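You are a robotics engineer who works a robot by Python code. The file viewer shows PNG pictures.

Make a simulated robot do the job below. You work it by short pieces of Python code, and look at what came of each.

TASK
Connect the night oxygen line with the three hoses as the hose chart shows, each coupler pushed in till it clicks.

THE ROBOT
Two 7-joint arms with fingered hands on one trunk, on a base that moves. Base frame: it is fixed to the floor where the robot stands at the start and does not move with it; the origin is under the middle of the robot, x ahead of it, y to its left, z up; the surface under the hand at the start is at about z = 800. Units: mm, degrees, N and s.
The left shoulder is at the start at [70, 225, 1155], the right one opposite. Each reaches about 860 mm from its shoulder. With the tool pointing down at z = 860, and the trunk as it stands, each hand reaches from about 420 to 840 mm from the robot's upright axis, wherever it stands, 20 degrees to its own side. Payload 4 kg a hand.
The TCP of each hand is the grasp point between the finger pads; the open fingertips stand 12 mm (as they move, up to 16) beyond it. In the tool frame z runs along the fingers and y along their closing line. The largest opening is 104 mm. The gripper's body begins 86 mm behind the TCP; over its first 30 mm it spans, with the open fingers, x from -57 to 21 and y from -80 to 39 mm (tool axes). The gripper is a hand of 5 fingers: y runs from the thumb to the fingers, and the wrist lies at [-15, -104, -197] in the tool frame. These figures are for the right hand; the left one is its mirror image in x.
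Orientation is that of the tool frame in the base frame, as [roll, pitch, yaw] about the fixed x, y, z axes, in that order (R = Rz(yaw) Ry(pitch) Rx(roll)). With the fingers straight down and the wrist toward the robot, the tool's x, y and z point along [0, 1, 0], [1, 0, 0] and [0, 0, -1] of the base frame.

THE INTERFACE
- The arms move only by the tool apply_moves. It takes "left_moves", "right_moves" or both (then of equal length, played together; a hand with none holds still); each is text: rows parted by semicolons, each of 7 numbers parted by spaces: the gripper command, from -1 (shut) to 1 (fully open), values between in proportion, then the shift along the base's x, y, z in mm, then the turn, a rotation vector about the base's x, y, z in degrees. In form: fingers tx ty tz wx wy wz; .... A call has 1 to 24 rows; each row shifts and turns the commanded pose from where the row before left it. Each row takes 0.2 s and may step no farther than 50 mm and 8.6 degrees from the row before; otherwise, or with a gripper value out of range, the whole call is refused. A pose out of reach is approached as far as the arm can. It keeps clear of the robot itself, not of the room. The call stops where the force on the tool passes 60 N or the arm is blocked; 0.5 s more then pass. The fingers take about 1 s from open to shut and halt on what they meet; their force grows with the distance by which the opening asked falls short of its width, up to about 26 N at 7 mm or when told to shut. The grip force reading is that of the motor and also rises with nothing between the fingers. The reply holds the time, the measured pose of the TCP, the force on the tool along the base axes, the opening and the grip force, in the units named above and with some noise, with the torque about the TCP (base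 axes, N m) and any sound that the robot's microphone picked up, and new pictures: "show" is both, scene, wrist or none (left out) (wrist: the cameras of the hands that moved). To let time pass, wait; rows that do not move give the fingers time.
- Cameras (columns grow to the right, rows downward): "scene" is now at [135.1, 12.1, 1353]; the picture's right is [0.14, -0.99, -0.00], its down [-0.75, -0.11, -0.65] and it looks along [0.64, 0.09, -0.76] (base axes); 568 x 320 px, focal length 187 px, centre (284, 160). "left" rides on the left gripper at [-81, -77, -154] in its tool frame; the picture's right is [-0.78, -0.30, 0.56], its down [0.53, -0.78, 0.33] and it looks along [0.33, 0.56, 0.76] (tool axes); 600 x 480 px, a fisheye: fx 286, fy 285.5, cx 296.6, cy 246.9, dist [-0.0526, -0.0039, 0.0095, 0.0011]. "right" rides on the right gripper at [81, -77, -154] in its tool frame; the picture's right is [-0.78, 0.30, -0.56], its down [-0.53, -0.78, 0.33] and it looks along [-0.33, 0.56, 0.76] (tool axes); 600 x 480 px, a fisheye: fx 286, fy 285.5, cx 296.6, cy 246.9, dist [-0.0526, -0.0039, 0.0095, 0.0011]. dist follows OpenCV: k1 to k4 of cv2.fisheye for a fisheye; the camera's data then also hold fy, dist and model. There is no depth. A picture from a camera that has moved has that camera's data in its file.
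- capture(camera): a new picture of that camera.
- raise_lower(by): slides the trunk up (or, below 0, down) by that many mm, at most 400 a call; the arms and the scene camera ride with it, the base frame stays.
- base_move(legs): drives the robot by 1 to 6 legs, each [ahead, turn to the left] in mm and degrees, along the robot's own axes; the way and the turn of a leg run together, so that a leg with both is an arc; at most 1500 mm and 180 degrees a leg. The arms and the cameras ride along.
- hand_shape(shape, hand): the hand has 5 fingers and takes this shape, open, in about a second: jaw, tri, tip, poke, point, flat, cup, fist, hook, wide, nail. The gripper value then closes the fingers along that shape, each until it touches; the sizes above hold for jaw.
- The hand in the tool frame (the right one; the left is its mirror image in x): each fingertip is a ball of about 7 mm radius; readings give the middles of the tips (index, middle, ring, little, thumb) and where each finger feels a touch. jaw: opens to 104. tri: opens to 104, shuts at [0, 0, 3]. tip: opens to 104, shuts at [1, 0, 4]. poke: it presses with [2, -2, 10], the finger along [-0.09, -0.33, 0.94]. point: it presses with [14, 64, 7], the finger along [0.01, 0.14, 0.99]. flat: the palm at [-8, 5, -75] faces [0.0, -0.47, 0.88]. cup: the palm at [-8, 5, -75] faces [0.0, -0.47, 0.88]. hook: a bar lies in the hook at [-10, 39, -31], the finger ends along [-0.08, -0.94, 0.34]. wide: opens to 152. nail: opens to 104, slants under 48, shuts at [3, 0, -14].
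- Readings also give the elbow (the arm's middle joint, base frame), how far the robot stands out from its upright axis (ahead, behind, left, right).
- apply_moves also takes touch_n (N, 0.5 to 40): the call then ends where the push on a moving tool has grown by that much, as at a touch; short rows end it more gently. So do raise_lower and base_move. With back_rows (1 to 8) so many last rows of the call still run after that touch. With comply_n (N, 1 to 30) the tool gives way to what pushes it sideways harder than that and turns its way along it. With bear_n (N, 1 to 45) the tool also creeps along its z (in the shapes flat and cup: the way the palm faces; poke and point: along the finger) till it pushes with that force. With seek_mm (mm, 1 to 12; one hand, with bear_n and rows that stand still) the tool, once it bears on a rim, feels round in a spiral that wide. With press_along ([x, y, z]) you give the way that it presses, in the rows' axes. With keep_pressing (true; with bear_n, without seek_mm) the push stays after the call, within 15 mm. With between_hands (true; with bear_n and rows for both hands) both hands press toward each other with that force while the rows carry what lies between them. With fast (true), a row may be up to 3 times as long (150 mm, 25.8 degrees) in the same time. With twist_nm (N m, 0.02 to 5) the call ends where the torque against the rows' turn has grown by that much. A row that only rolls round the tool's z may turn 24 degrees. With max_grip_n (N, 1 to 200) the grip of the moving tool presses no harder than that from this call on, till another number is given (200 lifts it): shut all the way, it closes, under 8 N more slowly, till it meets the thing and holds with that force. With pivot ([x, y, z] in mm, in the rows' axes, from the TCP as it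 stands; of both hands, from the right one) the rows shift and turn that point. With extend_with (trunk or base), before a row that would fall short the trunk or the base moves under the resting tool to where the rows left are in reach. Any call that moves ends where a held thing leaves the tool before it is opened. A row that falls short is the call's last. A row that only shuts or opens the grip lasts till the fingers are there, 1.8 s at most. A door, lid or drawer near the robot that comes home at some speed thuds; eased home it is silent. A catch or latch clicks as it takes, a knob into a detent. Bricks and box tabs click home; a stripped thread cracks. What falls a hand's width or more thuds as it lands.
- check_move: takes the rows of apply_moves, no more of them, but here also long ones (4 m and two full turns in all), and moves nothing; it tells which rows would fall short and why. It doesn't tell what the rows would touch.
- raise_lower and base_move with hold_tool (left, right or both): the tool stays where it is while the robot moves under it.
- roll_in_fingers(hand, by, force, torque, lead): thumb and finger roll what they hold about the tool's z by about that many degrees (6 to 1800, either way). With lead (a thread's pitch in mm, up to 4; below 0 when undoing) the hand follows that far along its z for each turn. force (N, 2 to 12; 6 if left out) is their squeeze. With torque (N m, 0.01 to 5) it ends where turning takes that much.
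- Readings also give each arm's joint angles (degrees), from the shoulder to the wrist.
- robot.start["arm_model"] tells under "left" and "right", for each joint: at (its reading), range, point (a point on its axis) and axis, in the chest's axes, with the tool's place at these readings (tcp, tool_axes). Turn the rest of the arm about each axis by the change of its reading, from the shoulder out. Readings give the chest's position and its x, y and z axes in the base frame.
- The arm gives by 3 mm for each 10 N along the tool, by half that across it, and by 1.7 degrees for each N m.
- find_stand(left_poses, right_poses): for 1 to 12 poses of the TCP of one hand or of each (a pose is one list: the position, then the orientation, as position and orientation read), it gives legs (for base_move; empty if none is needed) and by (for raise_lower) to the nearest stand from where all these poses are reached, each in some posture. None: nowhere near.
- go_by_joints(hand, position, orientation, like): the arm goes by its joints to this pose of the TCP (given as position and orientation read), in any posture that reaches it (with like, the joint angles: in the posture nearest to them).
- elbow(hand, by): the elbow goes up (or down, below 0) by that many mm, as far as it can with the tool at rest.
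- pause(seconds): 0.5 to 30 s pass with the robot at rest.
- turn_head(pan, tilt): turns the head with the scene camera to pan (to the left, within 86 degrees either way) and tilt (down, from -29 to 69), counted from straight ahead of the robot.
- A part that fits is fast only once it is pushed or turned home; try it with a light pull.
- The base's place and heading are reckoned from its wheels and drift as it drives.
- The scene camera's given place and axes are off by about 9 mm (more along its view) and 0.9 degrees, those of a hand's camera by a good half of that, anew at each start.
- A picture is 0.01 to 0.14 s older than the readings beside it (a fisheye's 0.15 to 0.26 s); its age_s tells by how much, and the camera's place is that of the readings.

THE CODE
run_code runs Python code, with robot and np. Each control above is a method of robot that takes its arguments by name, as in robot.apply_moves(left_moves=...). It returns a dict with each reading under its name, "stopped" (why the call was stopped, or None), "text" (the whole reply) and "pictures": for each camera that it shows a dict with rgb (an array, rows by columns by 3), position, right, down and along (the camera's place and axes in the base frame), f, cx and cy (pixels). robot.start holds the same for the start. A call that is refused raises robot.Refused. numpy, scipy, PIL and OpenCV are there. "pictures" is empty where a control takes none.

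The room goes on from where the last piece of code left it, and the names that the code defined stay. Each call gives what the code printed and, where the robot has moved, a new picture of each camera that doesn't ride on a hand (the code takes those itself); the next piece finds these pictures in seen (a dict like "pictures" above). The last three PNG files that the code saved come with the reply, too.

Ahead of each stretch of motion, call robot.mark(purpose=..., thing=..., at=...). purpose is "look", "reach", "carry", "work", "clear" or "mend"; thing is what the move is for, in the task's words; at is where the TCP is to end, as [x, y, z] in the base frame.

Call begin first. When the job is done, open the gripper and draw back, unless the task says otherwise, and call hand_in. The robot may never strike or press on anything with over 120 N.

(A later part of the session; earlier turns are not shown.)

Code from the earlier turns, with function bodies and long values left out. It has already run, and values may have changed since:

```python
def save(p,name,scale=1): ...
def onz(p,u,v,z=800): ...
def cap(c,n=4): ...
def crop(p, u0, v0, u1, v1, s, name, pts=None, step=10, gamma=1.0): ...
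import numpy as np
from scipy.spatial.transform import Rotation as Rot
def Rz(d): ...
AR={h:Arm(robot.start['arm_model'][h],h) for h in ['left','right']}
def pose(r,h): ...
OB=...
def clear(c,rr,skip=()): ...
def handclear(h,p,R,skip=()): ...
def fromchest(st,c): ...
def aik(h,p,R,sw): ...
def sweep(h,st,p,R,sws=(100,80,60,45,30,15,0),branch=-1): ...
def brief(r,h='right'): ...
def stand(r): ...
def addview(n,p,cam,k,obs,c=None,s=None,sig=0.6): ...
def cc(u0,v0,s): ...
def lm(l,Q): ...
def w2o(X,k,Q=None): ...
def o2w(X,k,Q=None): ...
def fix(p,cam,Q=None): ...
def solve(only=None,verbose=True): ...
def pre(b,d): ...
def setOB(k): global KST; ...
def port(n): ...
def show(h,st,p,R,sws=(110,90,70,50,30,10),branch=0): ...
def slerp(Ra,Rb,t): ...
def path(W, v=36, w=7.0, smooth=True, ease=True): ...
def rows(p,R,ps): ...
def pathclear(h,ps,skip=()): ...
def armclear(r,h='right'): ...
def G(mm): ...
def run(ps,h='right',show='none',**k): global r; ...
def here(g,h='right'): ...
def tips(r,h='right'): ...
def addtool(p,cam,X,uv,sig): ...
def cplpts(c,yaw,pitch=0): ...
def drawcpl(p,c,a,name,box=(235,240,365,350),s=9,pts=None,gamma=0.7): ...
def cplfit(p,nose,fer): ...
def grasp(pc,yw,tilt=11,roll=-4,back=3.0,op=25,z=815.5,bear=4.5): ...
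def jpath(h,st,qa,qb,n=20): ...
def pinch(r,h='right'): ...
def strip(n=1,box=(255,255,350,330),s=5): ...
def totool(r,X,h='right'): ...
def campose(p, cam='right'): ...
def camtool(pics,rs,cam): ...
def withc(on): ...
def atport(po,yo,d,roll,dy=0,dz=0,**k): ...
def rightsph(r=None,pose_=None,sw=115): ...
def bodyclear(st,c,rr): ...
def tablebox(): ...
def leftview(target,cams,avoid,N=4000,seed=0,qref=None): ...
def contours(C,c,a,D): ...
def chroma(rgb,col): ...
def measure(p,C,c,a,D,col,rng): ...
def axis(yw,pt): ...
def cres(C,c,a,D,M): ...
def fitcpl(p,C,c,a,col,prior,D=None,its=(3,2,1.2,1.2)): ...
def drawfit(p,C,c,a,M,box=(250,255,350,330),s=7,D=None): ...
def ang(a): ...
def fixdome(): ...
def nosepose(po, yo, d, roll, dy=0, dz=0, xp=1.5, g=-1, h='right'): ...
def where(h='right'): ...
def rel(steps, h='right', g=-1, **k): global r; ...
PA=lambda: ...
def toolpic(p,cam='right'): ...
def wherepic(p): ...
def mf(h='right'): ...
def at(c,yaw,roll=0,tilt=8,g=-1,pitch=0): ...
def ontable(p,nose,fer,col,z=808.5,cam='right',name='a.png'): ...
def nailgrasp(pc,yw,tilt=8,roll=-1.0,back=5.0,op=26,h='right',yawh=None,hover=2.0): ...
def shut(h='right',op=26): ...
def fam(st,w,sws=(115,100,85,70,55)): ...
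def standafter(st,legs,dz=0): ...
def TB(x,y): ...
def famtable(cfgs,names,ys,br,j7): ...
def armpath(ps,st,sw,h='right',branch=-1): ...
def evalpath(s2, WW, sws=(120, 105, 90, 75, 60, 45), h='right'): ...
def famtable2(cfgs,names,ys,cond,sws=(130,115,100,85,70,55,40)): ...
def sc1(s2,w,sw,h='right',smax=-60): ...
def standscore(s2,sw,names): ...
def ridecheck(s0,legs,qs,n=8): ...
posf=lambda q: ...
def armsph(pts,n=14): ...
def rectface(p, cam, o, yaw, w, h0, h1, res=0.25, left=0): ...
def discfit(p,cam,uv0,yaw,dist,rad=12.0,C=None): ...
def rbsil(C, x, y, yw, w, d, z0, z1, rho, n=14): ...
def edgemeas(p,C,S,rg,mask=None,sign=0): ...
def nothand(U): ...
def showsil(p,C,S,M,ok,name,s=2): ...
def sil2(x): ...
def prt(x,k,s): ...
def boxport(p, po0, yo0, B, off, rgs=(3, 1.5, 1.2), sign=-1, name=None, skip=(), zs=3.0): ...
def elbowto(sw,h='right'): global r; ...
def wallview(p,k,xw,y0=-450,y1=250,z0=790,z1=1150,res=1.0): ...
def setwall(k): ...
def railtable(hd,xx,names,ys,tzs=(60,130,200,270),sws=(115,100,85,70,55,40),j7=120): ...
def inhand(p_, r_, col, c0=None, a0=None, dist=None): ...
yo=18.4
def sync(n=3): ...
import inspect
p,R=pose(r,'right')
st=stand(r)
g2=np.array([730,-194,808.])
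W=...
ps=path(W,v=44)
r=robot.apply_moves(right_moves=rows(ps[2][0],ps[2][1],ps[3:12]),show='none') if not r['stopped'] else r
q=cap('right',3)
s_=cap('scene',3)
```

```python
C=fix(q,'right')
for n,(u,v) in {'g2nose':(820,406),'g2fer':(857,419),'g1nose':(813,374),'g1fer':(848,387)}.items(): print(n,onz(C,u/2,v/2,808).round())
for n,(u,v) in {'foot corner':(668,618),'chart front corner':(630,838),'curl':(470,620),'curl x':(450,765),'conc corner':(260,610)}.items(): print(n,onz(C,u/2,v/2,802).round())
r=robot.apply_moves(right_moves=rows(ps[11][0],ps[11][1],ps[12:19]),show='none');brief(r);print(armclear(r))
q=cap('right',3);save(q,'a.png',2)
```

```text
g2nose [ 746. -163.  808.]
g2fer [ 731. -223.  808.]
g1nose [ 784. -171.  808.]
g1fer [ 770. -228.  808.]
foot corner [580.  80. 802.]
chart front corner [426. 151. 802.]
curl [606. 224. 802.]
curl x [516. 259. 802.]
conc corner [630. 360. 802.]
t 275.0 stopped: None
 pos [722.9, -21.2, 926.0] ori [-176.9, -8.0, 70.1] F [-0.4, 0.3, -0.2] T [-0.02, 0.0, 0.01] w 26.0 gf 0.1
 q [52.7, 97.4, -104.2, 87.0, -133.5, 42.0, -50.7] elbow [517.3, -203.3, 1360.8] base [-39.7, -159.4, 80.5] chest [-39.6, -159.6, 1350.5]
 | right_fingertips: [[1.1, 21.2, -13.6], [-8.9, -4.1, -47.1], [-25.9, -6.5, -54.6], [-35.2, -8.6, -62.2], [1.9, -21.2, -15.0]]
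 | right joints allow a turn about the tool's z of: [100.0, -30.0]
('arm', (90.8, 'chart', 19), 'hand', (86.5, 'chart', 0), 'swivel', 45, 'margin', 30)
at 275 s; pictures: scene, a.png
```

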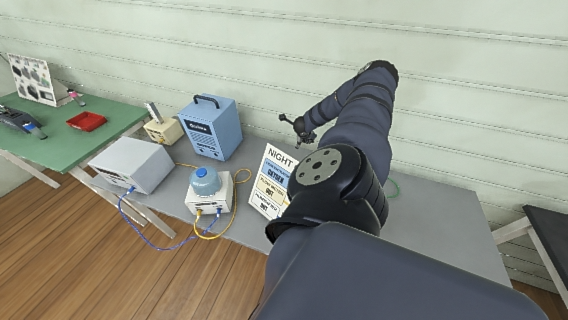

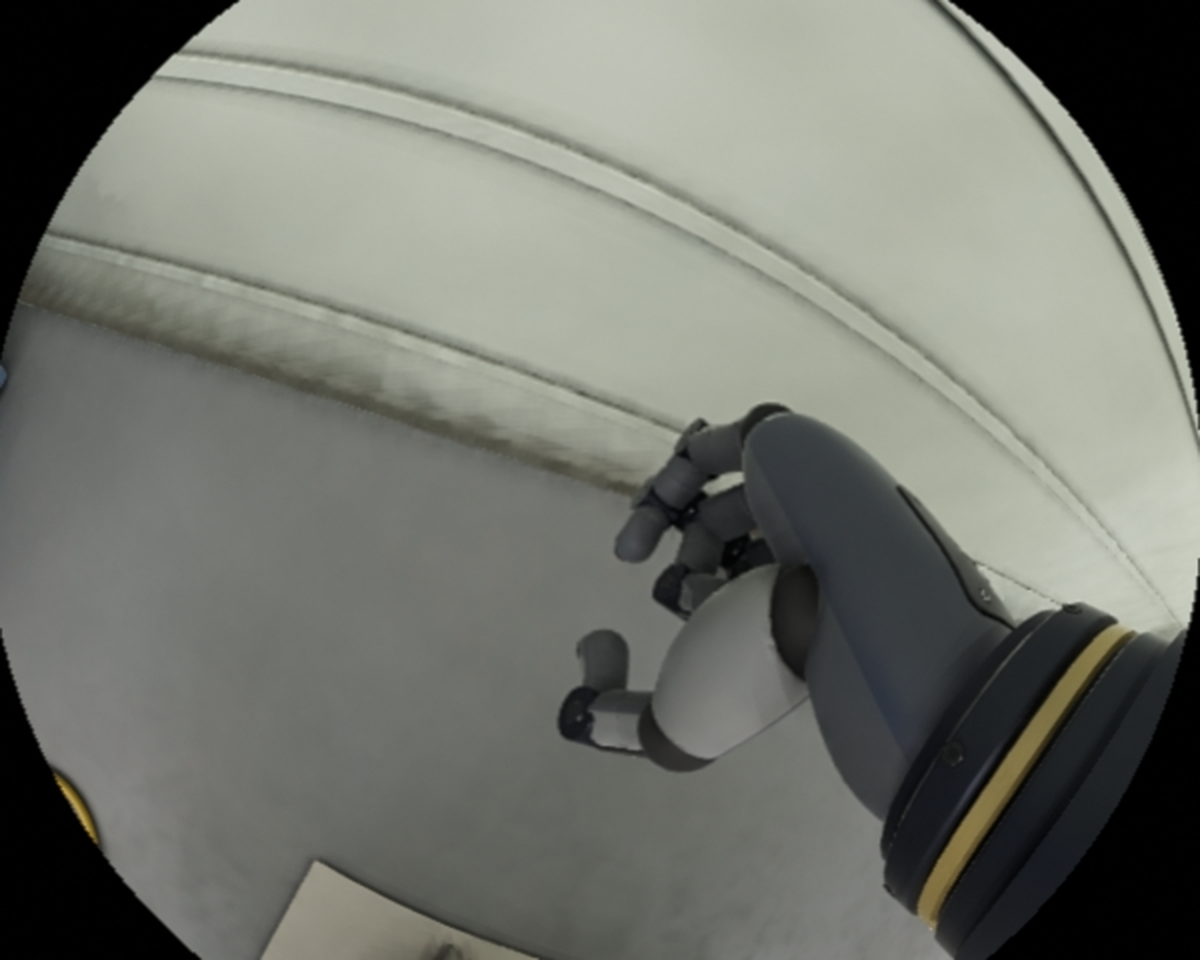

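```python
st=stand(r)
g2=np.array([737,-190,808.])
hv=at(g2+[-2,-8,70],75,3,tilt=9,g=G(26));gp=at(g2+[-1,-6,3],75,3,tilt=9,g=G(26))
for nm,a in (('hv',hv),('gp',gp)):
    print(nm,handclear('right',a[0],a[1]))
    for o in sweep('right',st,a[0],a[1],sws=(10,20,30,45,60,75,90,100),branch=1): print('  ',o[0],round(o[1]),o[2],o[3].round())
ps=path([here(G(26)),at([732,-130,905],74,3,g=G(26)),hv],v=40)
p,R=pose(r,'right')
print(robot.check_move(right_moves=rows(p,R,ps+path([hv,gp],v=25)))['text'])
print(robot.start['arm_model']['right']['range'] if 'range' in robot.start['arm_model']['right'] else [j['range'] for j in robot.start['arm_model']['right']['joints']])
```

```text
hv (50.5, 'wall', 9)
   10 -11 147.7 [  71.   99. -153.   75.  175.   16.    4.]
   20 -10 147.9 [  84.  104. -157.   75. -171.   16.  -19.]
   30 -10 146.7 [  92.  109. -157.   75. -159.   18.  -40.]
   45 -6 142.0 [ 101.  117. -153.   75. -147.   22.  -65.]
   60 -1 131.5 [ 109.  125. -148.   75. -142.   27.  -83.]
   75 5 112.8 [ 117.  132. -142.   75. -141.   33.  -98.]
   90 12 83.2 [ -54.   41.   44.   75. -143.   39. -110.]
   100 17 59.4 [ -49.   37.   49.   75. -145.   43. -118.]
gp (49.8, 'wall', 9)
   10 -7 116.4 [-35.  78. -46.  61. 171.  14.   8.]
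   20 -12 116.3 [ -48.   74.  -26.   61. -176.   14.  -14.]
   30 -1 114.2 [ -53.   70.  -12.   61. -165.   15.  -35.]
   45 12 107.0 [ -54.   62.    2.   61. -152.   18.  -61.]
   60 14 93.7 [ -52.   55.   14.   61. -146.   22.  -81.]
   75 18 73.5 [ -48.   48.   24.   61. -144.   26.  -97.]
   90 19 46.7 [ -43.   42.   34.   61. -145.   31. -111.]
   100 17 25.9 [ -40.   38.   40.   61. -147.   33. -119.]
right hand would fall short: row 5, 6, 7, 8, 9, 10 (row 5: joint 3, 5 at its end (1 is at the shoulder); short by 12.0 mm and 1.0 degrees; another posture of the arm reaches the last pose; with extend_with the robot looks for a place from which the rows are in reach)
right fingertips at the last pose, as now bent (base frame): [[754.0, -202.0, 807.0], [728.0, -212.0, 841.0], [721.0, -228.0, 846.0], [716.0, -239.0, 851.0], [714.0, -192.0, 812.0]]
[[-66.0, 170.0], [-23.0, 147.0], [-147.0, 147.0], [2.0, 144.0], [-164.0, 164.0], [-115.0, 115.0], [-172.0, 172.0]]
at 275 s; pictures: scene
```

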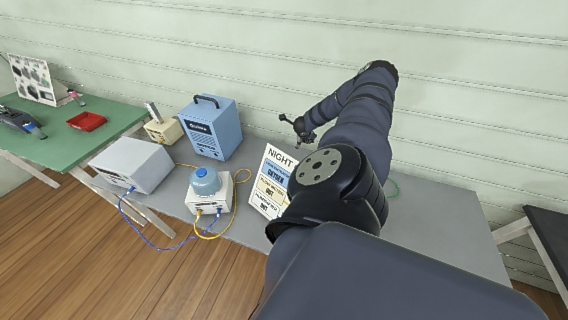

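```python
LO=np.array([-66,-23,-147,2,-164,-115,-172.]);HI=np.array([170,147,147,144,164,115,172.])
def tochest_(s,p): return Rz(-s[2])@(np.array(p)-[s[0],s[1],s[3]+1155])
qn=np.array(r['right_joint angles']);pf,Rf,pts,_=AR['right'].fk(qn);print(pf,tochest_(st,p),fromchest(st,pf))
sol=aik('right',pf,Rf,45);print(len(sol));
for s_ in sol: print([np.round(x) for x in s_])
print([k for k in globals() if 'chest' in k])
```

```text
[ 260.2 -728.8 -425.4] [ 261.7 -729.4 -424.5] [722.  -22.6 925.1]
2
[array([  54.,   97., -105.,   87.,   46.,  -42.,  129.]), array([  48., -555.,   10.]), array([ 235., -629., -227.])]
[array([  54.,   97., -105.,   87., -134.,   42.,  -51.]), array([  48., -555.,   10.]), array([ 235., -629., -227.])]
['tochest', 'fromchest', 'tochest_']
at 275 s; pictures: none, as the robot has not moved
```

```python
def solbr(s,p,R,sw,like):
    pc=tochest_(s,p);Rc=Rz(-s[2])@R;best=None
    for q_,e,w in aik('right',pc,Rc,sw):
        for alt in (q_,np.r_[q_[0]+180,180-q_[1],q_[2]+180,q_[3:]]):
            a=np.array(alt,float);a=like+((a-like+180)%360-180)
            pp,RR,pts,_=AR['right'].fk(a)
            if np.linalg.norm(pp-pc)>15: continue
            d=np.abs(a-like).sum()
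            if best is None or d<best[0]: best=(d,a,pts)
    if best is None: return None
    a=best[1];c,rr=armsph(best[2]);return a.round(),round(np.minimum(a-LO,HI-a).min()),clear(fromchest(s,c),rr)[:2]
for d in (0,-60,-100,-140):
  for dz in (0,):
    s=standafter(st,[[d,0]],dz)
    for nm,a in (('hv',hv),('gp',gp)):
        for sw in (30,45,60,80):
            print(d,dz,nm,sw,solbr(s,a[0],a[1],sw,qn))
print(ridecheck(st,[[-130,0]],{'right':qn}))
print([l for l in r['text'].split('\n') if 'stands out' in l])
```

```text
0 0 hv 30 (array([  92.,  109., -157.,   75., -159.,   18.,  -40.]), -10, (146.8, 'chart'))
0 0 hv 45 (array([ 101.,  117., -153.,   75., -147.,   22.,  -65.]), -6, (142.0, 'chart'))
0 0 hv 60 (array([ 109.,  125., -148.,   75., -142.,   27.,  -83.]), -1, (131.6, 'chart'))
0 0 hv 80 (array([ 120.,  135., -140.,   75., -142.,   35., -102.]), 7, (104.1, 'chart'))
0 0 gp 30 (array([ 127.,  110., -192.,   61., -165.,   15.,  -35.]), -45, (114.2, 'chart'))
0 0 gp 45 (array([ 126.,  118., -178.,   61., -152.,   18.,  -61.]), -31, (107.0, 'chart'))
0 0 gp 60 (array([ 128.,  125., -166.,   61., -146.,   22.,  -81.]), -19, (93.7, 'chart'))
0 0 gp 80 (array([ 133.,  134., -153.,   61., -145.,   28., -102.]), -6, (65.2, 'chart'))
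-60 0 hv 30 (array([  94.,  102., -159.,   74., -151.,   21.,  -41.]), -12, (150.4, 'chart'))
-60 0 hv 45 (array([ 106.,  110., -158.,   74., -144.,   26.,  -61.]), -11, (147.8, 'chart'))
-60 0 hv 60 (array([ 114.,  118., -154.,   74., -142.,   32.,  -76.]), -7, (140.7, 'chart'))
-60 0 hv 80 (array([ 125.,  128., -147.,   74., -144.,   39.,  -94.]), 0, (117.8, 'chart'))
-60 0 gp 30 (array([ -34.,   75.,  -31.,   60., -154.,   18.,  -39.]), 10, (119.9, 'chart'))
-60 0 gp 45 (array([ 137.,  112., -190.,   60., -148.,   21.,  -59.]), -43, (115.4, 'chart'))
-60 0 gp 60 (array([ 137.,  119., -176.,   60., -146.,   26.,  -75.]), -29, (104.8, 'chart'))
-60 0 gp 80 (array([ 140.,  129., -161.,   60., -148.,   31.,  -93.]), -14, (79.2, 'chart'))
-100 0 hv 30 (array([ 100.,   96., -165.,   73., -145.,   23.,  -43.]), -18, (151.7, 'chart'))
-100 0 hv 45 (array([ 112.,  105., -165.,   73., -141.,   28.,  -60.]), -18, (150.4, 'chart'))
-100 0 hv 60 (array([ 120.,  113., -160.,   73., -141.,   34.,  -74.]), -13, (145.0, 'chart'))
-100 0 hv 80 (array([ 130.,  123., -152.,   73., -144.,   41.,  -90.]), -5, (125.9, 'chart'))
-100 0 gp 30 (array([ -14.,   77.,  -52.,   58., -147.,   19.,  -42.]), 17, (121.4, 'chart'))
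-100 0 gp 45 (array([ -30.,   71.,  -24.,   58., -144.,   23.,  -59.]), 20, (118.6, 'chart'))
-100 0 gp 60 (array([ 146.,  116., -186.,   58., -144.,   28.,  -73.]), -39, (110.0, 'chart'))
-100 0 gp 80 (array([ 146.,  125., -169.,   58., -148.,   33.,  -89.]), -22, (87.1, 'chart'))
-140 0 hv 30 (array([ -26.,   88.,  -39.,   70., -138.,   24.,  -45.]), 26, (152.2, 'chart'))
-140 0 hv 45 (array([ 127.,  100., -180.,   70., -137.,   30.,  -60.]), -33, (152.0, 'chart'))
-140 0 hv 60 (array([ 130.,  108., -170.,   70., -139.,   36.,  -72.]), -23, (148.0, 'chart'))
-140 0 hv 80 (array([ 137.,  119., -160.,   70., -144.,   43.,  -87.]), -13, (132.3, 'chart'))
-140 0 gp 30 (array([   9.,   76.,  -75.,   55., -139.,   20.,  -46.]), 25, (121.0, 'chart'))
-140 0 gp 45 (array([ -12.,   73.,  -41.,   55., -139.,   25.,  -60.]), 25, (119.5, 'chart'))
-140 0 gp 60 (array([ -22.,   67.,  -19.,   55., -141.,   29.,  -72.]), 23, (112.7, 'chart'))
-140 0 gp 80 (array([ 155.,  122., -178.,   55., -147.,   35.,  -87.]), -31, (92.9, 'chart'))
(88.0, 'wall')
['stands out: [607.0, 270.0, 494.0, 793.0]']
at 275 s; pictures: none, as the robot has not moved
```

```python
hv=at(g2+[-2,-8,50],75,3,tilt=9,g=G(26))
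for nm,W in {'low':[here(G(26)),at([728,-45,880],72,3,g=G(26)),at([733,-110,858],74,3,g=G(26)),hv],
             'low2':[here(G(26)),at([726,-25,870],72,3,g=G(26)),at([733,-90,850],74,3,g=G(26)),hv]}.items():
    ps=path(W,v=36)
    like=qn
    for a in ps:
        o=[solbr(st,a[0],a[1],sw,like) for sw in (45,60)];like=o[0][0]
        print(a[0].round(),handclear('right',a[0],a[1])[:2],o)
    back=path([gp,at(g2+[0,10,50],75,3),at([725,-60,880],74,3),at([700,100,930],70,3),at([610,230,960],70,3),at([508,275,990],70,3)],v=90,w=20)
    al=ps+[gp]+back
    print(nm,len(al),robot.check_move(right_moves=rows(p,R,al[:24]))['text'])
```

```text
[724. -28. 910.] (83.0, 'chart') [(array([  70.,   97., -122.,   85., -135.,   41.,  -51.]), 25, (86.2, 'chart')), (array([ 109.,  104., -149.,   85., -138.,   48.,  -62.]), -2, (85.5, 'chart'))]
[727. -41. 884.] (80.3, 'wall') [(array([ 102.,   97., -155.,   81., -139.,   39.,  -51.]), -8, (84.0, 'chart')), (array([ 120.,  106., -161.,   81., -141.,   45.,  -62.]), -14, (83.6, 'chart'))]
[729. -61. 864.] (75.2, 'wall') [(array([ 116.,  100., -169.,   78., -142.,   36.,  -52.]), -22, (91.4, 'chart')), (array([ 124.,  109., -165.,   78., -144.,   42.,  -64.]), -18, (90.5, 'chart'))]
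[731. -88. 852.] (69.4, 'wall') [(array([ 117.,  104., -171.,   76., -145.,   33.,  -53.]), -24, (100.8, 'chart')), (array([ 123.,  112., -164.,   76., -145.,   38.,  -67.]), -17, (97.8, 'chart'))]
[ 733. -122.  845.] (63.0, 'wall') [(array([ 114.,  108., -167.,   74., -147.,   29.,  -56.]), -20, (111.9, 'chart')), (array([ 120.,  116., -161.,   74., -146.,   35.,  -71.]), -14, (106.6, 'chart'))]
[ 734. -153.  843.] (57.8, 'wall') [(array([ 111.,  112., -164.,   73., -149.,   26.,  -58.]), -17, (121.1, 'chart')), (array([ 118.,  120., -158.,   73., -146.,   31.,  -75.]), -11, (113.4, 'chart'))]
[ 735. -184.  843.] (52.8, 'wall') [(array([ 109.,  116., -161.,   72., -149.,   23.,  -62.]), -14, (129.2, 'chart')), (array([ 115.,  123., -155.,   72., -145.,   28.,  -80.]), -8, (119.1, 'chart'))]
[ 735. -198.  843.] (50.5, 'wall') [(array([ 108.,  117., -160.,   71., -149.,   21.,  -63.]), -13, (132.5, 'chart')), (array([ 115.,  125., -153.,   71., -144.,   26.,  -82.]), -6, (120.8, 'chart'))]
low 17 right hand would fall short: row 6, 7, 8 (row 6: joint 5 at its end (1 is at the shoulder); short by 28.0 mm and 1.0 degrees; another posture of the arm reaches the last pose; with extend_with the robot looks for a place from which the rows are in reach)
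right fingertips at the last pose, as now bent (base frame): [[526.0, 267.0, 986.0], [499.0, 260.0, 1019.0], [490.0, 245.0, 1025.0], [485.0, 235.0, 1031.0], [486.0, 281.0, 990.0]]
[724. -23. 905.] (78.6, 'chart') [(array([  74.,   95., -126.,   84., -135.,   41.,  -50.]), 21, (81.5, 'chart')), (array([ 113.,  103., -154.,   84., -139.,   48.,  -61.]), -7, (80.9, 'chart'))]
[726. -29. 873.] (76.7, 'chart') [(array([ 122.,   96., -176.,   79., -139.,   39.,  -50.]), -29, (75.7, 'chart')), (array([ 129.,  105., -170.,   79., -142.,   45.,  -61.]), -23, (75.5, 'chart'))]
[728. -49. 851.] (77.5, 'wall') [(array([ 133.,   99., -187.,   75., -142.,   36.,  -51.]), -40, (83.4, 'chart')), (array([ 133.,  108., -174.,   75., -144.,   41.,  -63.]), -27, (81.9, 'chart'))]
[731. -80. 841.] (70.2, 'wall') [(array([ 127.,  103., -180.,   74., -145.,   32.,  -53.]), -33, (95.1, 'chart')), (array([ 129.,  112., -170.,   74., -146.,   38.,  -66.]), -23, (91.9, 'chart'))]
[ 733. -115.  838.] (63.6, 'wall') [(array([ 119.,  107., -173.,   73., -147.,   29.,  -55.]), -26, (107.4, 'chart')), (array([ 124.,  116., -165.,   73., -147.,   34.,  -70.]), -18, (101.9, 'chart'))]
[ 734. -150.  840.] (58.0, 'wall') [(array([ 113.,  111., -166.,   73., -149.,   26.,  -58.]), -19, (119.0, 'chart')), (array([ 119.,  120., -159.,   73., -147.,   31.,  -74.]), -12, (111.1, 'chart'))]
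[ 735. -184.  842.] (52.7, 'wall') [(array([ 109.,  116., -162.,   72., -149.,   22.,  -62.]), -15, (128.8, 'chart')), (array([ 116.,  123., -155.,   72., -145.,   27.,  -80.]), -8, (118.6, 'chart'))]
[ 735. -198.  843.] (50.5, 'wall') [(array([ 108.,  117., -160.,   71., -149.,   21.,  -63.]), -13, (132.5, 'chart')), (array([ 115.,  125., -153.,   71., -144.,   26.,  -82.]), -6, (120.8, 'chart'))]
low2 17 every row is in reach
right fingertips at the last pose, as now bent (base frame): [[526.0, 267.0, 986.0], [498.0, 260.0, 1020.0], [490.0, 245.0, 1025.0], [484.0, 235.0, 1031.0], [486.0, 281.0, 990.0]]
at 275 s; pictures: scene
```

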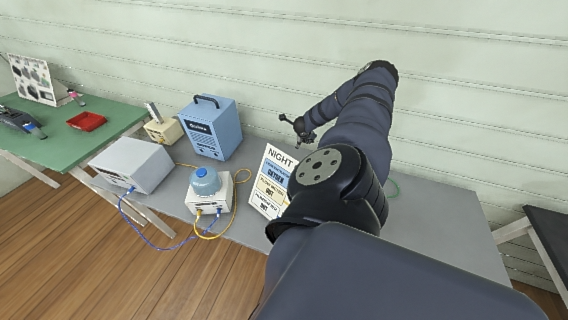

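```python
run(ps[:4]);brief(r);print(armclear(r))
p,R=pose(r,'right')
print(robot.check_move(right_moves=rows(p,R,ps[4:]+[gp]))['text'])
q=cap('right',3);save(q,'a.png',2)
```

```text
t 276.4 stopped: None
 pos [727.7, -79.9, 840.5] ori [-176.5, -7.9, 73.1] F [0.4, 0.0, -0.1] T [-0.03, 0.01, -0.03] w 26.0 gf 0.0
 q [40.7, 87.8, -113.3, 74.5, -149.2, 24.7, -26.9] elbow [517.8, -165.6, 1324.2] base [-39.7, -159.4, 80.5] chest [-39.5, -159.4, 1350.5]
 | right_fingertips: [[1.1, 21.2, -13.6], [-8.9, -4.1, -47.1], [-25.9, -6.5, -54.6], [-35.2, -8.6, -62.2], [1.9, -21.2, -15.0]]
 | right joints allow a turn about the tool's z of: [90.0, 0.0]
('arm', (92.4, 'chart', 17), 'hand', (73.6, 'wall', 9), 'swivel', 22, 'margin', 15)
every row is in reach
right fingertips at the last pose, as now bent (base frame): [[758.0, -203.0, 808.0], [731.0, -212.0, 841.0], [724.0, -228.0, 846.0], [719.0, -239.0, 851.0], [717.0, -192.0, 812.0]]
at 276 s; pictures: scene, a.png
```

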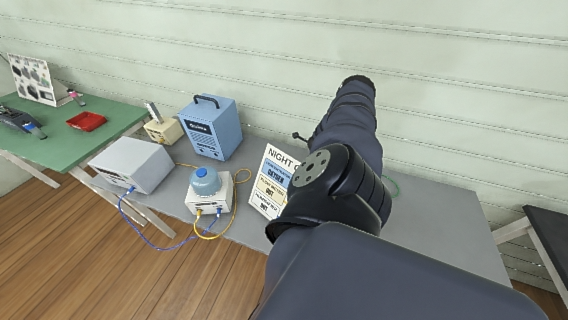

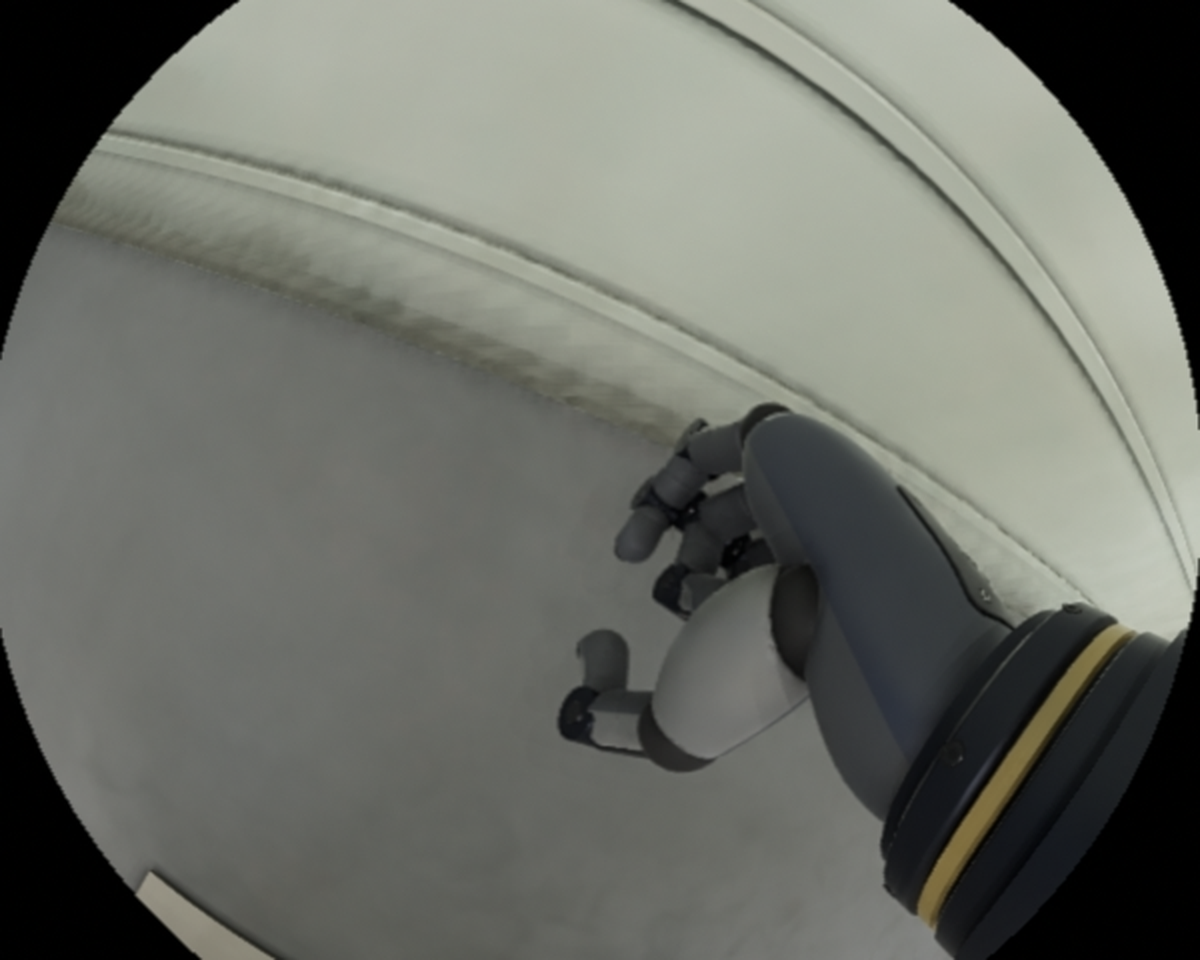

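```python
sync();run(ps[4:]);brief(r);print(armclear(r))
q=sync(4);save(q,'a.png',2)
```

```text
t 280.7 stopped: None
 pos [739.3, -198.9, 844.6] ori [-177.0, -9.1, 74.4] F [-0.2, 0.3, -0.6] T [0.0, 0.02, 0.0] w 26.0 gf 0.1
 q [-64.3, 55.8, 25.3, 69.4, -143.0, 25.2, -82.3] elbow [443.2, -324.2, 1258.6] base [-39.7, -159.4, 80.5] chest [-39.5, -159.8, 1353.7]
 | right_fingertips: [[1.1, 21.2, -13.6], [-8.9, -4.1, -47.1], [-25.9, -6.5, -54.6], [-35.2, -8.6, -62.2], [1.9, -21.2, -15.0]]
 | right joints allow a turn about the tool's z of: [90.0, -70.0]
('arm', (123.1, 'chart', 12), 'hand', (46.4, 'wall', 9), 'swivel', 60, 'margin', 2)
at 281 s; pictures: scene, a.png
```

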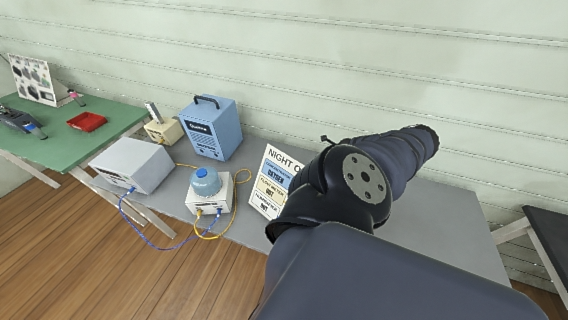

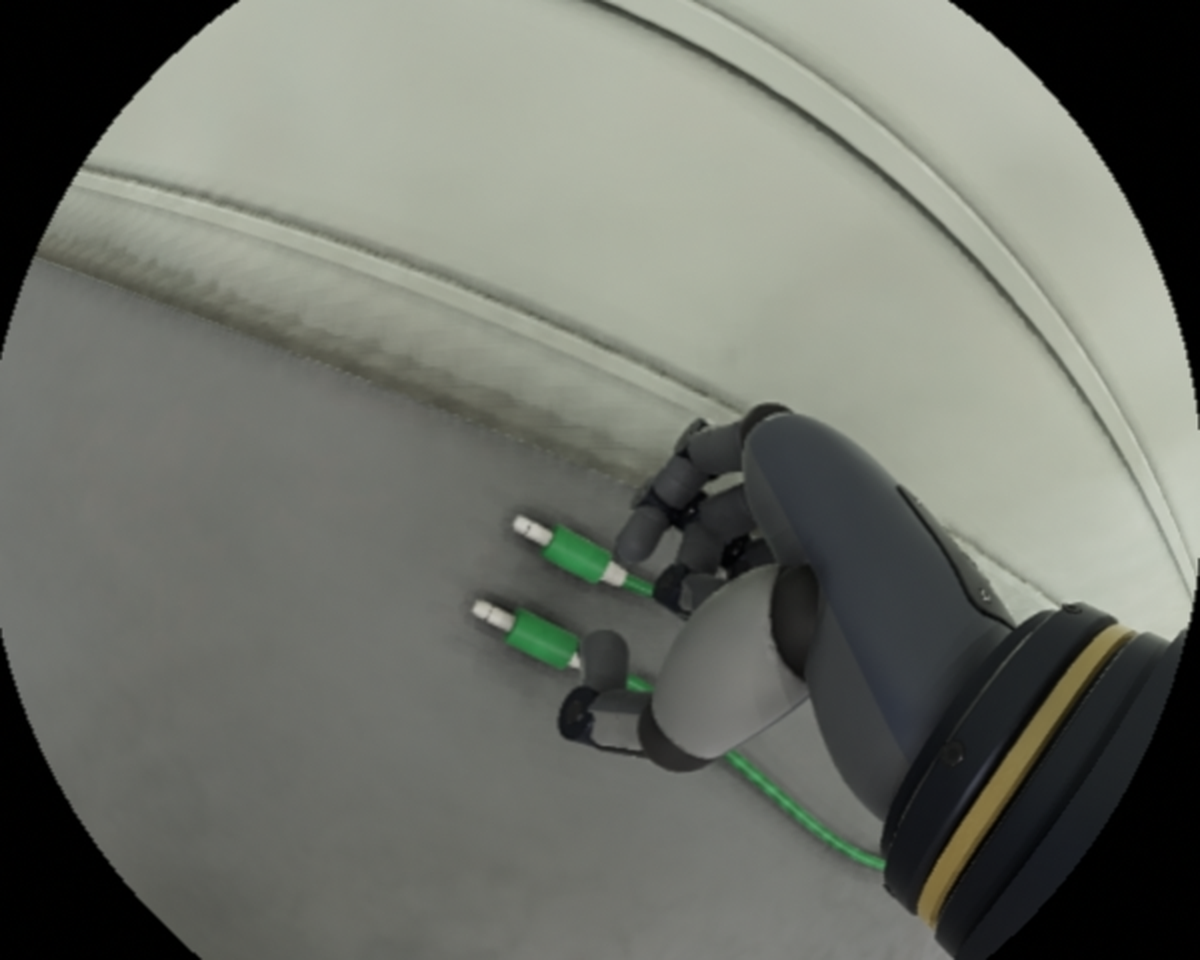

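```python
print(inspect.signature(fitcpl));
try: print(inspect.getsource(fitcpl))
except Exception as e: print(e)
pc,yw=ontable(q,(238,303),(296,334),'green',z=808,name='a.png')
pc1,yw1=ontable(q,(258,261),(312,289),'green',z=808,name='b.png')
```

```text
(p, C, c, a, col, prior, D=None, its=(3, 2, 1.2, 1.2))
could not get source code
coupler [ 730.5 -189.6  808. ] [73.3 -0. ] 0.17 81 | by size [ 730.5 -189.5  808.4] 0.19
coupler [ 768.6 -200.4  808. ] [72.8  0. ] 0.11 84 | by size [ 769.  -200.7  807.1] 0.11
at 281 s; pictures: a.png, b.png
```

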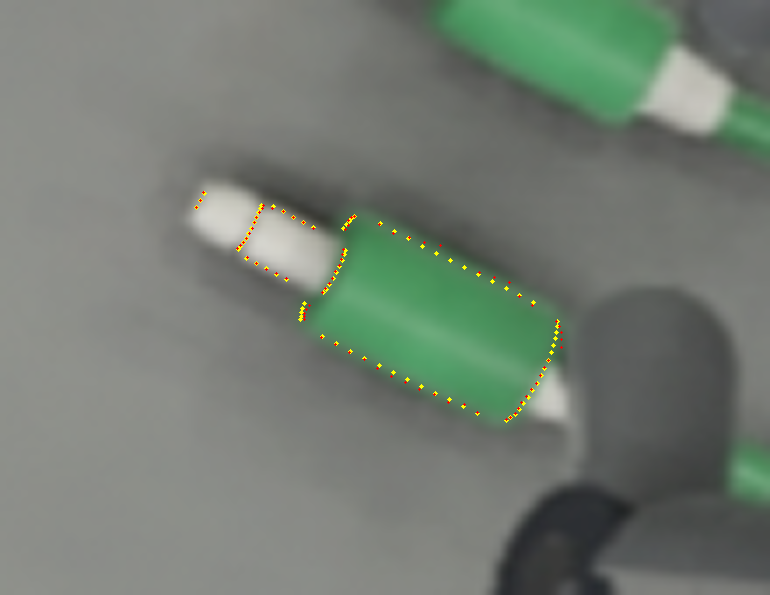

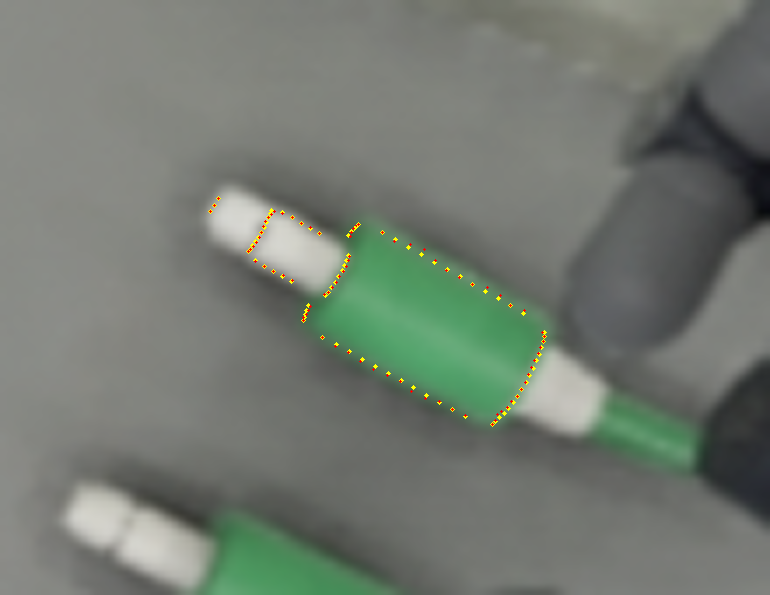

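```python
robot.mark(purpose='reach',thing='green hose coupler',at=[728,-196,795])
nailgrasp(pc,yw,tilt=9,roll=3,back=5.8,op=24,hover=3.5)
print(armclear(r),r['right_joint angles'])
q=cap('right',3);crop(q,230,220,380,380,6,'a.png')
```

```text
(49.3, 'wall', 9, 0)
off [ 0.5 -2.   6.6]
[-1.8, -1.1, 3.3] [[ 747.1 -203.1  818.1]
 [ 708.6 -192.   821.1]]
('arm', (76.8, 'chart', 10), 'hand', (57.8, 'wall', 9), 'swivel', 74, 'margin', 14) [-51.0, 48.0, 24.5, 64.7, -149.7, 28.3, -89.5]
at 283 s; pictures: scene, a.png
```

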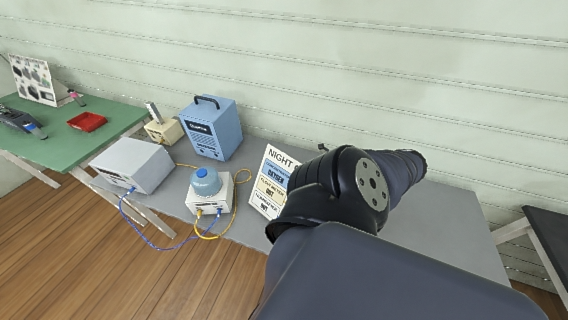

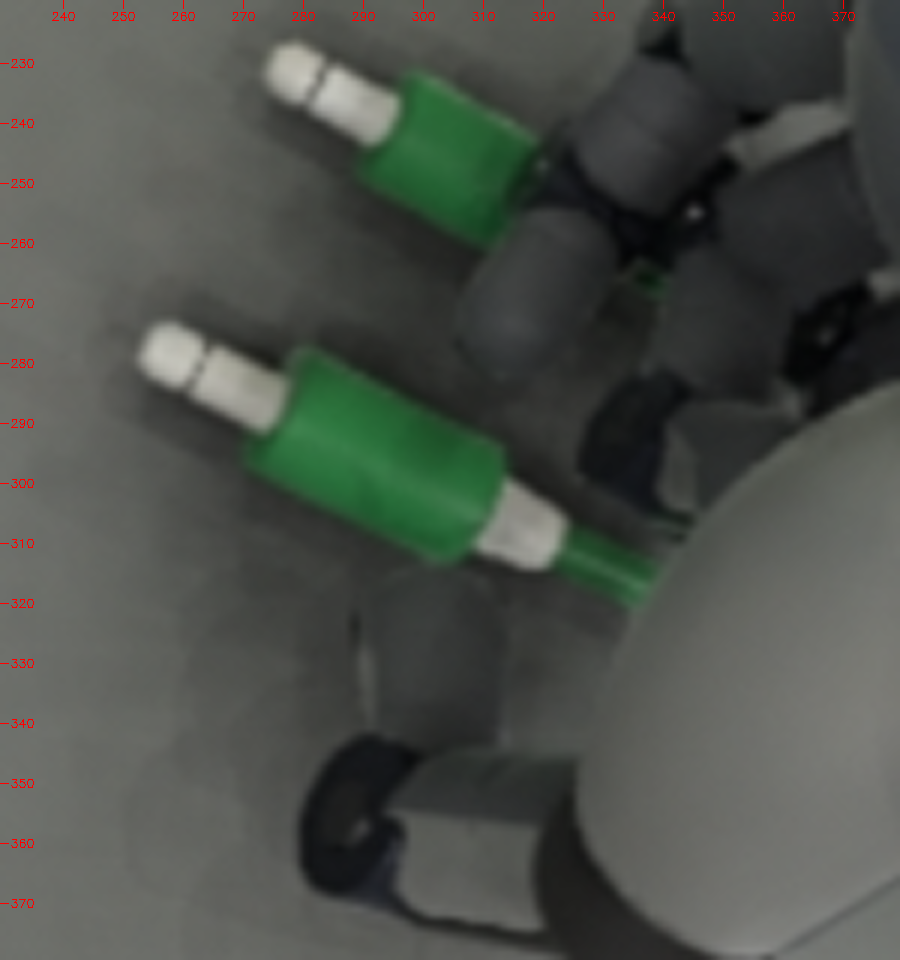

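```python
brief(r);print(r['text'])
t_,R_=toolpic(q);print(t_,Rot.from_matrix(R_).as_euler('xyz',degrees=True))
a_,b_=ontable(q,(255,277),(322,309),'green',z=808,name='a.png')
crop(q,260,180,420,340,6,'b.png',gamma=0.6)
```

```text
t 283.2 stopped: None
 pos [728.5, -197.5, 805.2] ori [-177.8, -8.8, 73.1] F [-1.8, -1.1, 3.3] T [-0.03, -0.16, -0.04] w 23.1 gf 0.1
 q [-51.0, 48.0, 24.5, 64.7, -149.7, 28.3, -89.5] elbow [416.4, -322.6, 1206.8] base [-39.7, -159.4, 80.5] chest [-41.3, -159.7, 1354.0]
 | right_mean force: [-1.17, -0.6, 7.44]
 | right_fingertips: [[2.0, 18.9, -13.5], [-8.9, -4.1, -47.1], [-25.9, -6.5, -54.6], [-35.2, -8.6, -62.2], [1.9, -21.2, -15.0]]
 | right_touch: [[0.4, 37.4, -10.9], -, -, -, -]
 | right joints allow a turn about the tool's z of: [80.0, -70.0]
time: 283.2
left_position: [-133.2, 392.8, 1341.8]
left_orientation: [-180.0, 0.0, 170.6]
left_force: [-0.1, 0.1, -0.8]
left_mean force: [0.01, -0.13, 0.05]
left_ft_torque: [0.01, -0.01, 0.04]
left_width: 103.6
left_finger_force: 0.0
left_shape: jaw
left_fingertips: [[-5.8, 58.4, 3.1], [11.0, 59.0, 3.8], [27.8, 59.7, 0.1], [43.0, 56.6, -19.2], [0.2, -59.1, 2.6]]
left_joint angles: [152.1, 37.6, -135.4, 109.5, 101.1, -56.7, 60.6]
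left_elbow: [-414.4, 114.4, 1589.0]
right_position: [728.5, -197.5, 805.2]
right_orientation: [-177.8, -8.8, 73.1]
right_force: [-1.8, -1.1, 3.3]
right_mean force: [-1.17, -0.6, 7.44]
right_ft_torque: [-0.03, -0.16, -0.04]
right_width: 23.1
right_finger_force: 0.1
right_shape: nail
right_fingertips: [[2.0, 18.9, -13.5], [-8.9, -4.1, -47.1], [-25.9, -6.5, -54.6], [-35.2, -8.6, -62.2], [1.9, -21.2, -15.0]]
right_touch: [[0.4, 37.4, -10.9], -, -, -, -]
right_joint angles: [-51.0, 48.0, 24.5, 64.7, -149.7, 28.3, -89.5]
right_elbow: [416.4, -322.6, 1206.8]
right joints allow a turn about the tool's z of: [80.0, -70.0]
trunk travel left (down, up): [-848.0, 92.0]
robot x, y, heading: [-39.7, -159.4, 80.5]
stands out: [606.0, 270.0, 495.0, 827.0]
chest position: [-41.3, -159.7, 1354.0]
chest axes: [[0.1642, 0.9864, 0.0], [-0.9864, 0.1642, -0.0004], [-0.0004, 0.0001, 1.0]]
head pan, tilt: [-68.0, 48.0]
[ 728.  -197.   805.1] [-177.7   -8.9   73.1]
coupler [ 731. -189.  808.] [73.2 -0.1] 0.19 81 | by size [ 730.9 -188.9  808.2] 0.21
at 283 s; pictures: a.png, b.png
```

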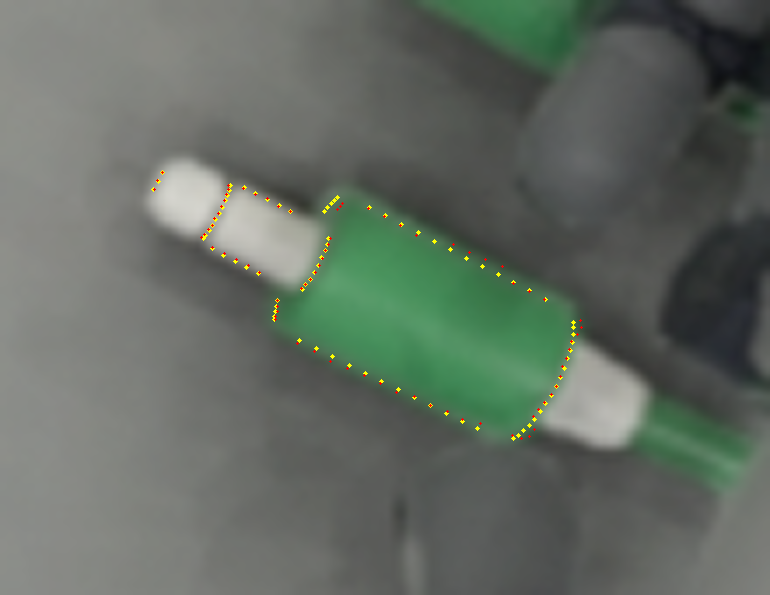

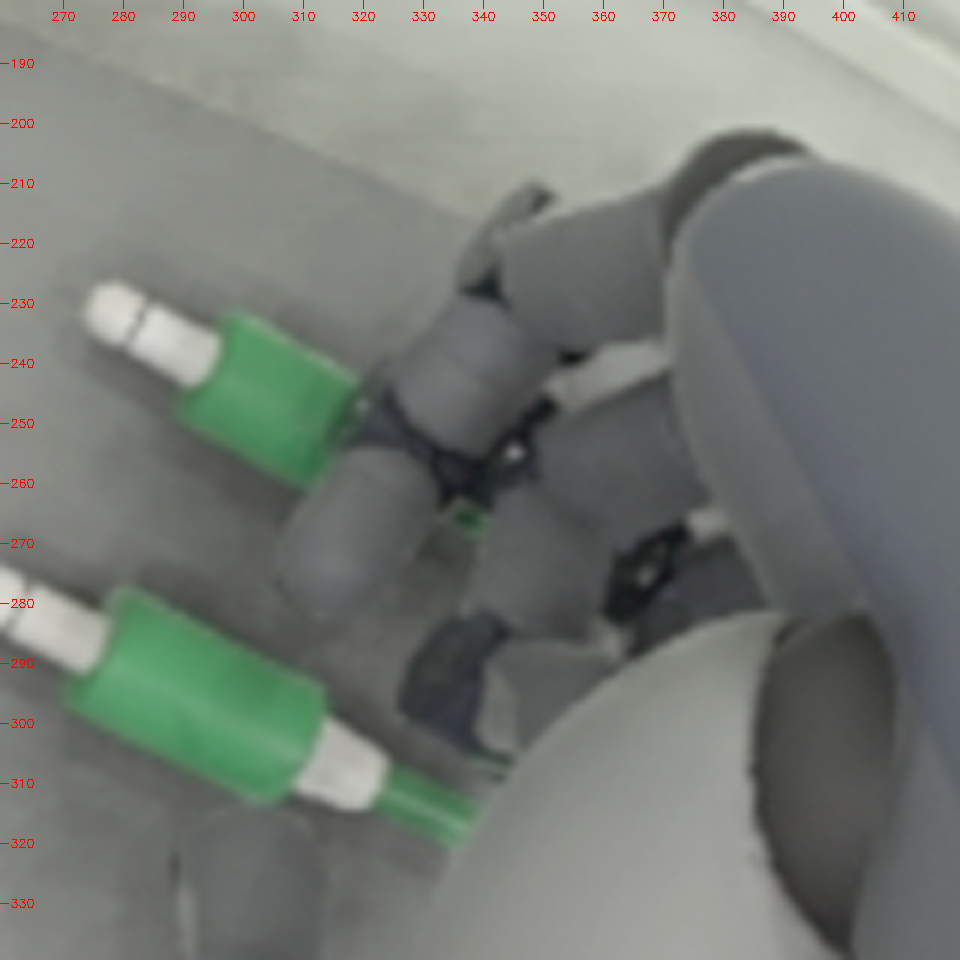

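```python
robot.mark(purpose='reach',thing='green hose coupler, raked clear of its neighbour',at=[714,-192,794])
sync();p,R=pose(r,'right');lat=Rz(yw)@[0,1,0]   # toward the robot side
ax_=Rz(yw)@[1,0,0]
pts_=[(0.5,-1.5),(4,-1.2),(7,0.5),(9.5,2.3),(12,4.8),(14,7.3),(15.5,9)]
ps=[(p+l*lat+[0,0,-d]+ax_*1.5*min(1,l/8),R,G(24)) for l,d in pts_]
run(ps);print(r['stopped'],r['right_force'],tips(r,'right')[[0,4]])
sync();p,R=pose(r,'right');print(p)
run([(p,R,G(24))]*4,bear_n=2.5,press_along=[0,0,-1]);brief(r);print(tips(r,'right')[[0,4]])
q=sync();crop(q,230,200,400,370,6,'b.png',gamma=0.7)
```

```text
None [0.8, -0.3, 0.4] [[ 734.3 -195.9  807.7]
 [ 697.1 -183.9  810.1]]
[ 712.8 -189.7  795. ]
t 285.9 stopped: None
 pos [715.0, -189.9, 793.8] ori [-177.3, -8.9, 73.1] F [0.3, 0.2, 2.3] T [-0.02, -0.07, 0.03] w 24.4 gf 0.1
 q [-49.4, 45.9, 23.9, 66.2, -153.5, 29.6, -87.7] elbow [407.5, -327.1, 1192.3] base [-39.7, -159.4, 80.5] chest [-41.0, -160.1, 1354.1]
 | right_mean force: [0.22, -0.39, 0.54]
 | right_fingertips: [[2.0, 19.3, -14.3], [-8.9, -4.1, -47.1], [-25.9, -6.5, -54.6], [-35.2, -8.6, -62.2], [3.0, -19.9, -14.6]]
 | right_touch: [[1.0, 19.2, -7.8], -, -, -, -]
 | right joints allow a turn about the tool's z of: [90.0, -70.0]
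[[ 734.1 -195.8  807.3]
 [ 696.8 -183.8  809.6]]
at 286 s; pictures: scene, b.png
```

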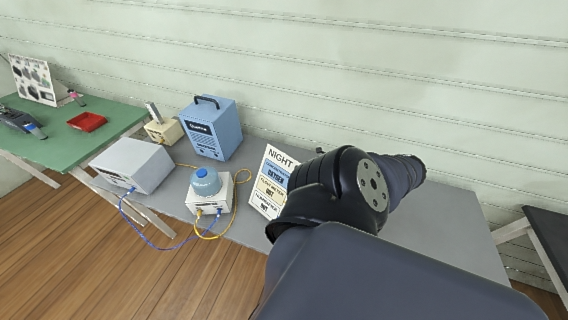

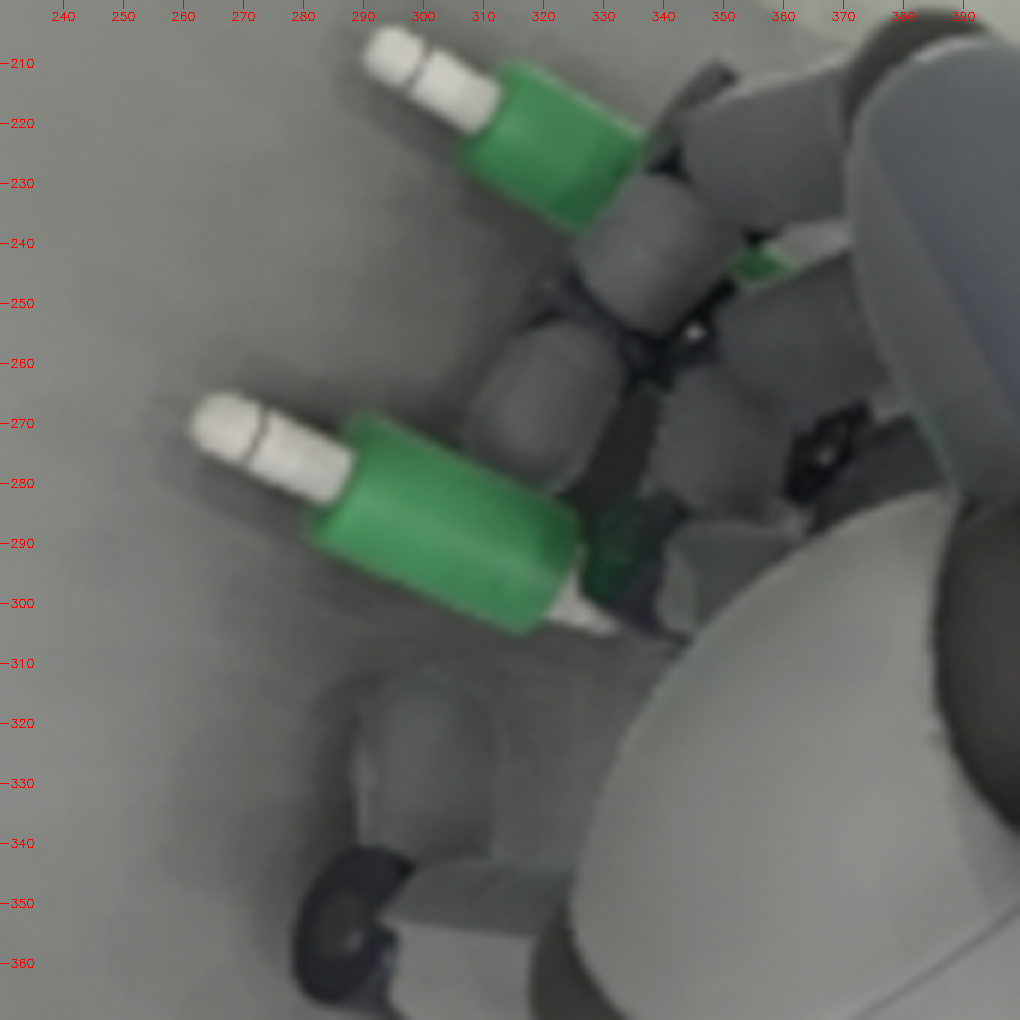

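```python
pc,yw2=ontable(q,(263,269),(335,300),'green',z=808,name='a.png')
p,R=pose(r,'right');print('centre in tool',R.T@(pc-p),'pinch',pinch(r,'right'))
a=Rz(yw2)@[1,0,0];T=tips(r,'right')[[0,4]]
print([( round((t-pc)@a,1), round((t-pc)@(Rz(yw2)@[0,1,0]),1)) for t in T])
```

```text
coupler [ 720.7 -184.1  808. ] [76.4 -0. ] 0.21 81 | by size [ 720.5 -183.9  808.5] 0.22
centre in tool [  9.7   4.  -13.7] pinch [  2.5  -0.3 -14.4]
[(np.float64(-8.4), np.float64(-14.8)), (np.float64(-5.5), np.float64(24.2))]
at 286 s; pictures: a.png
```

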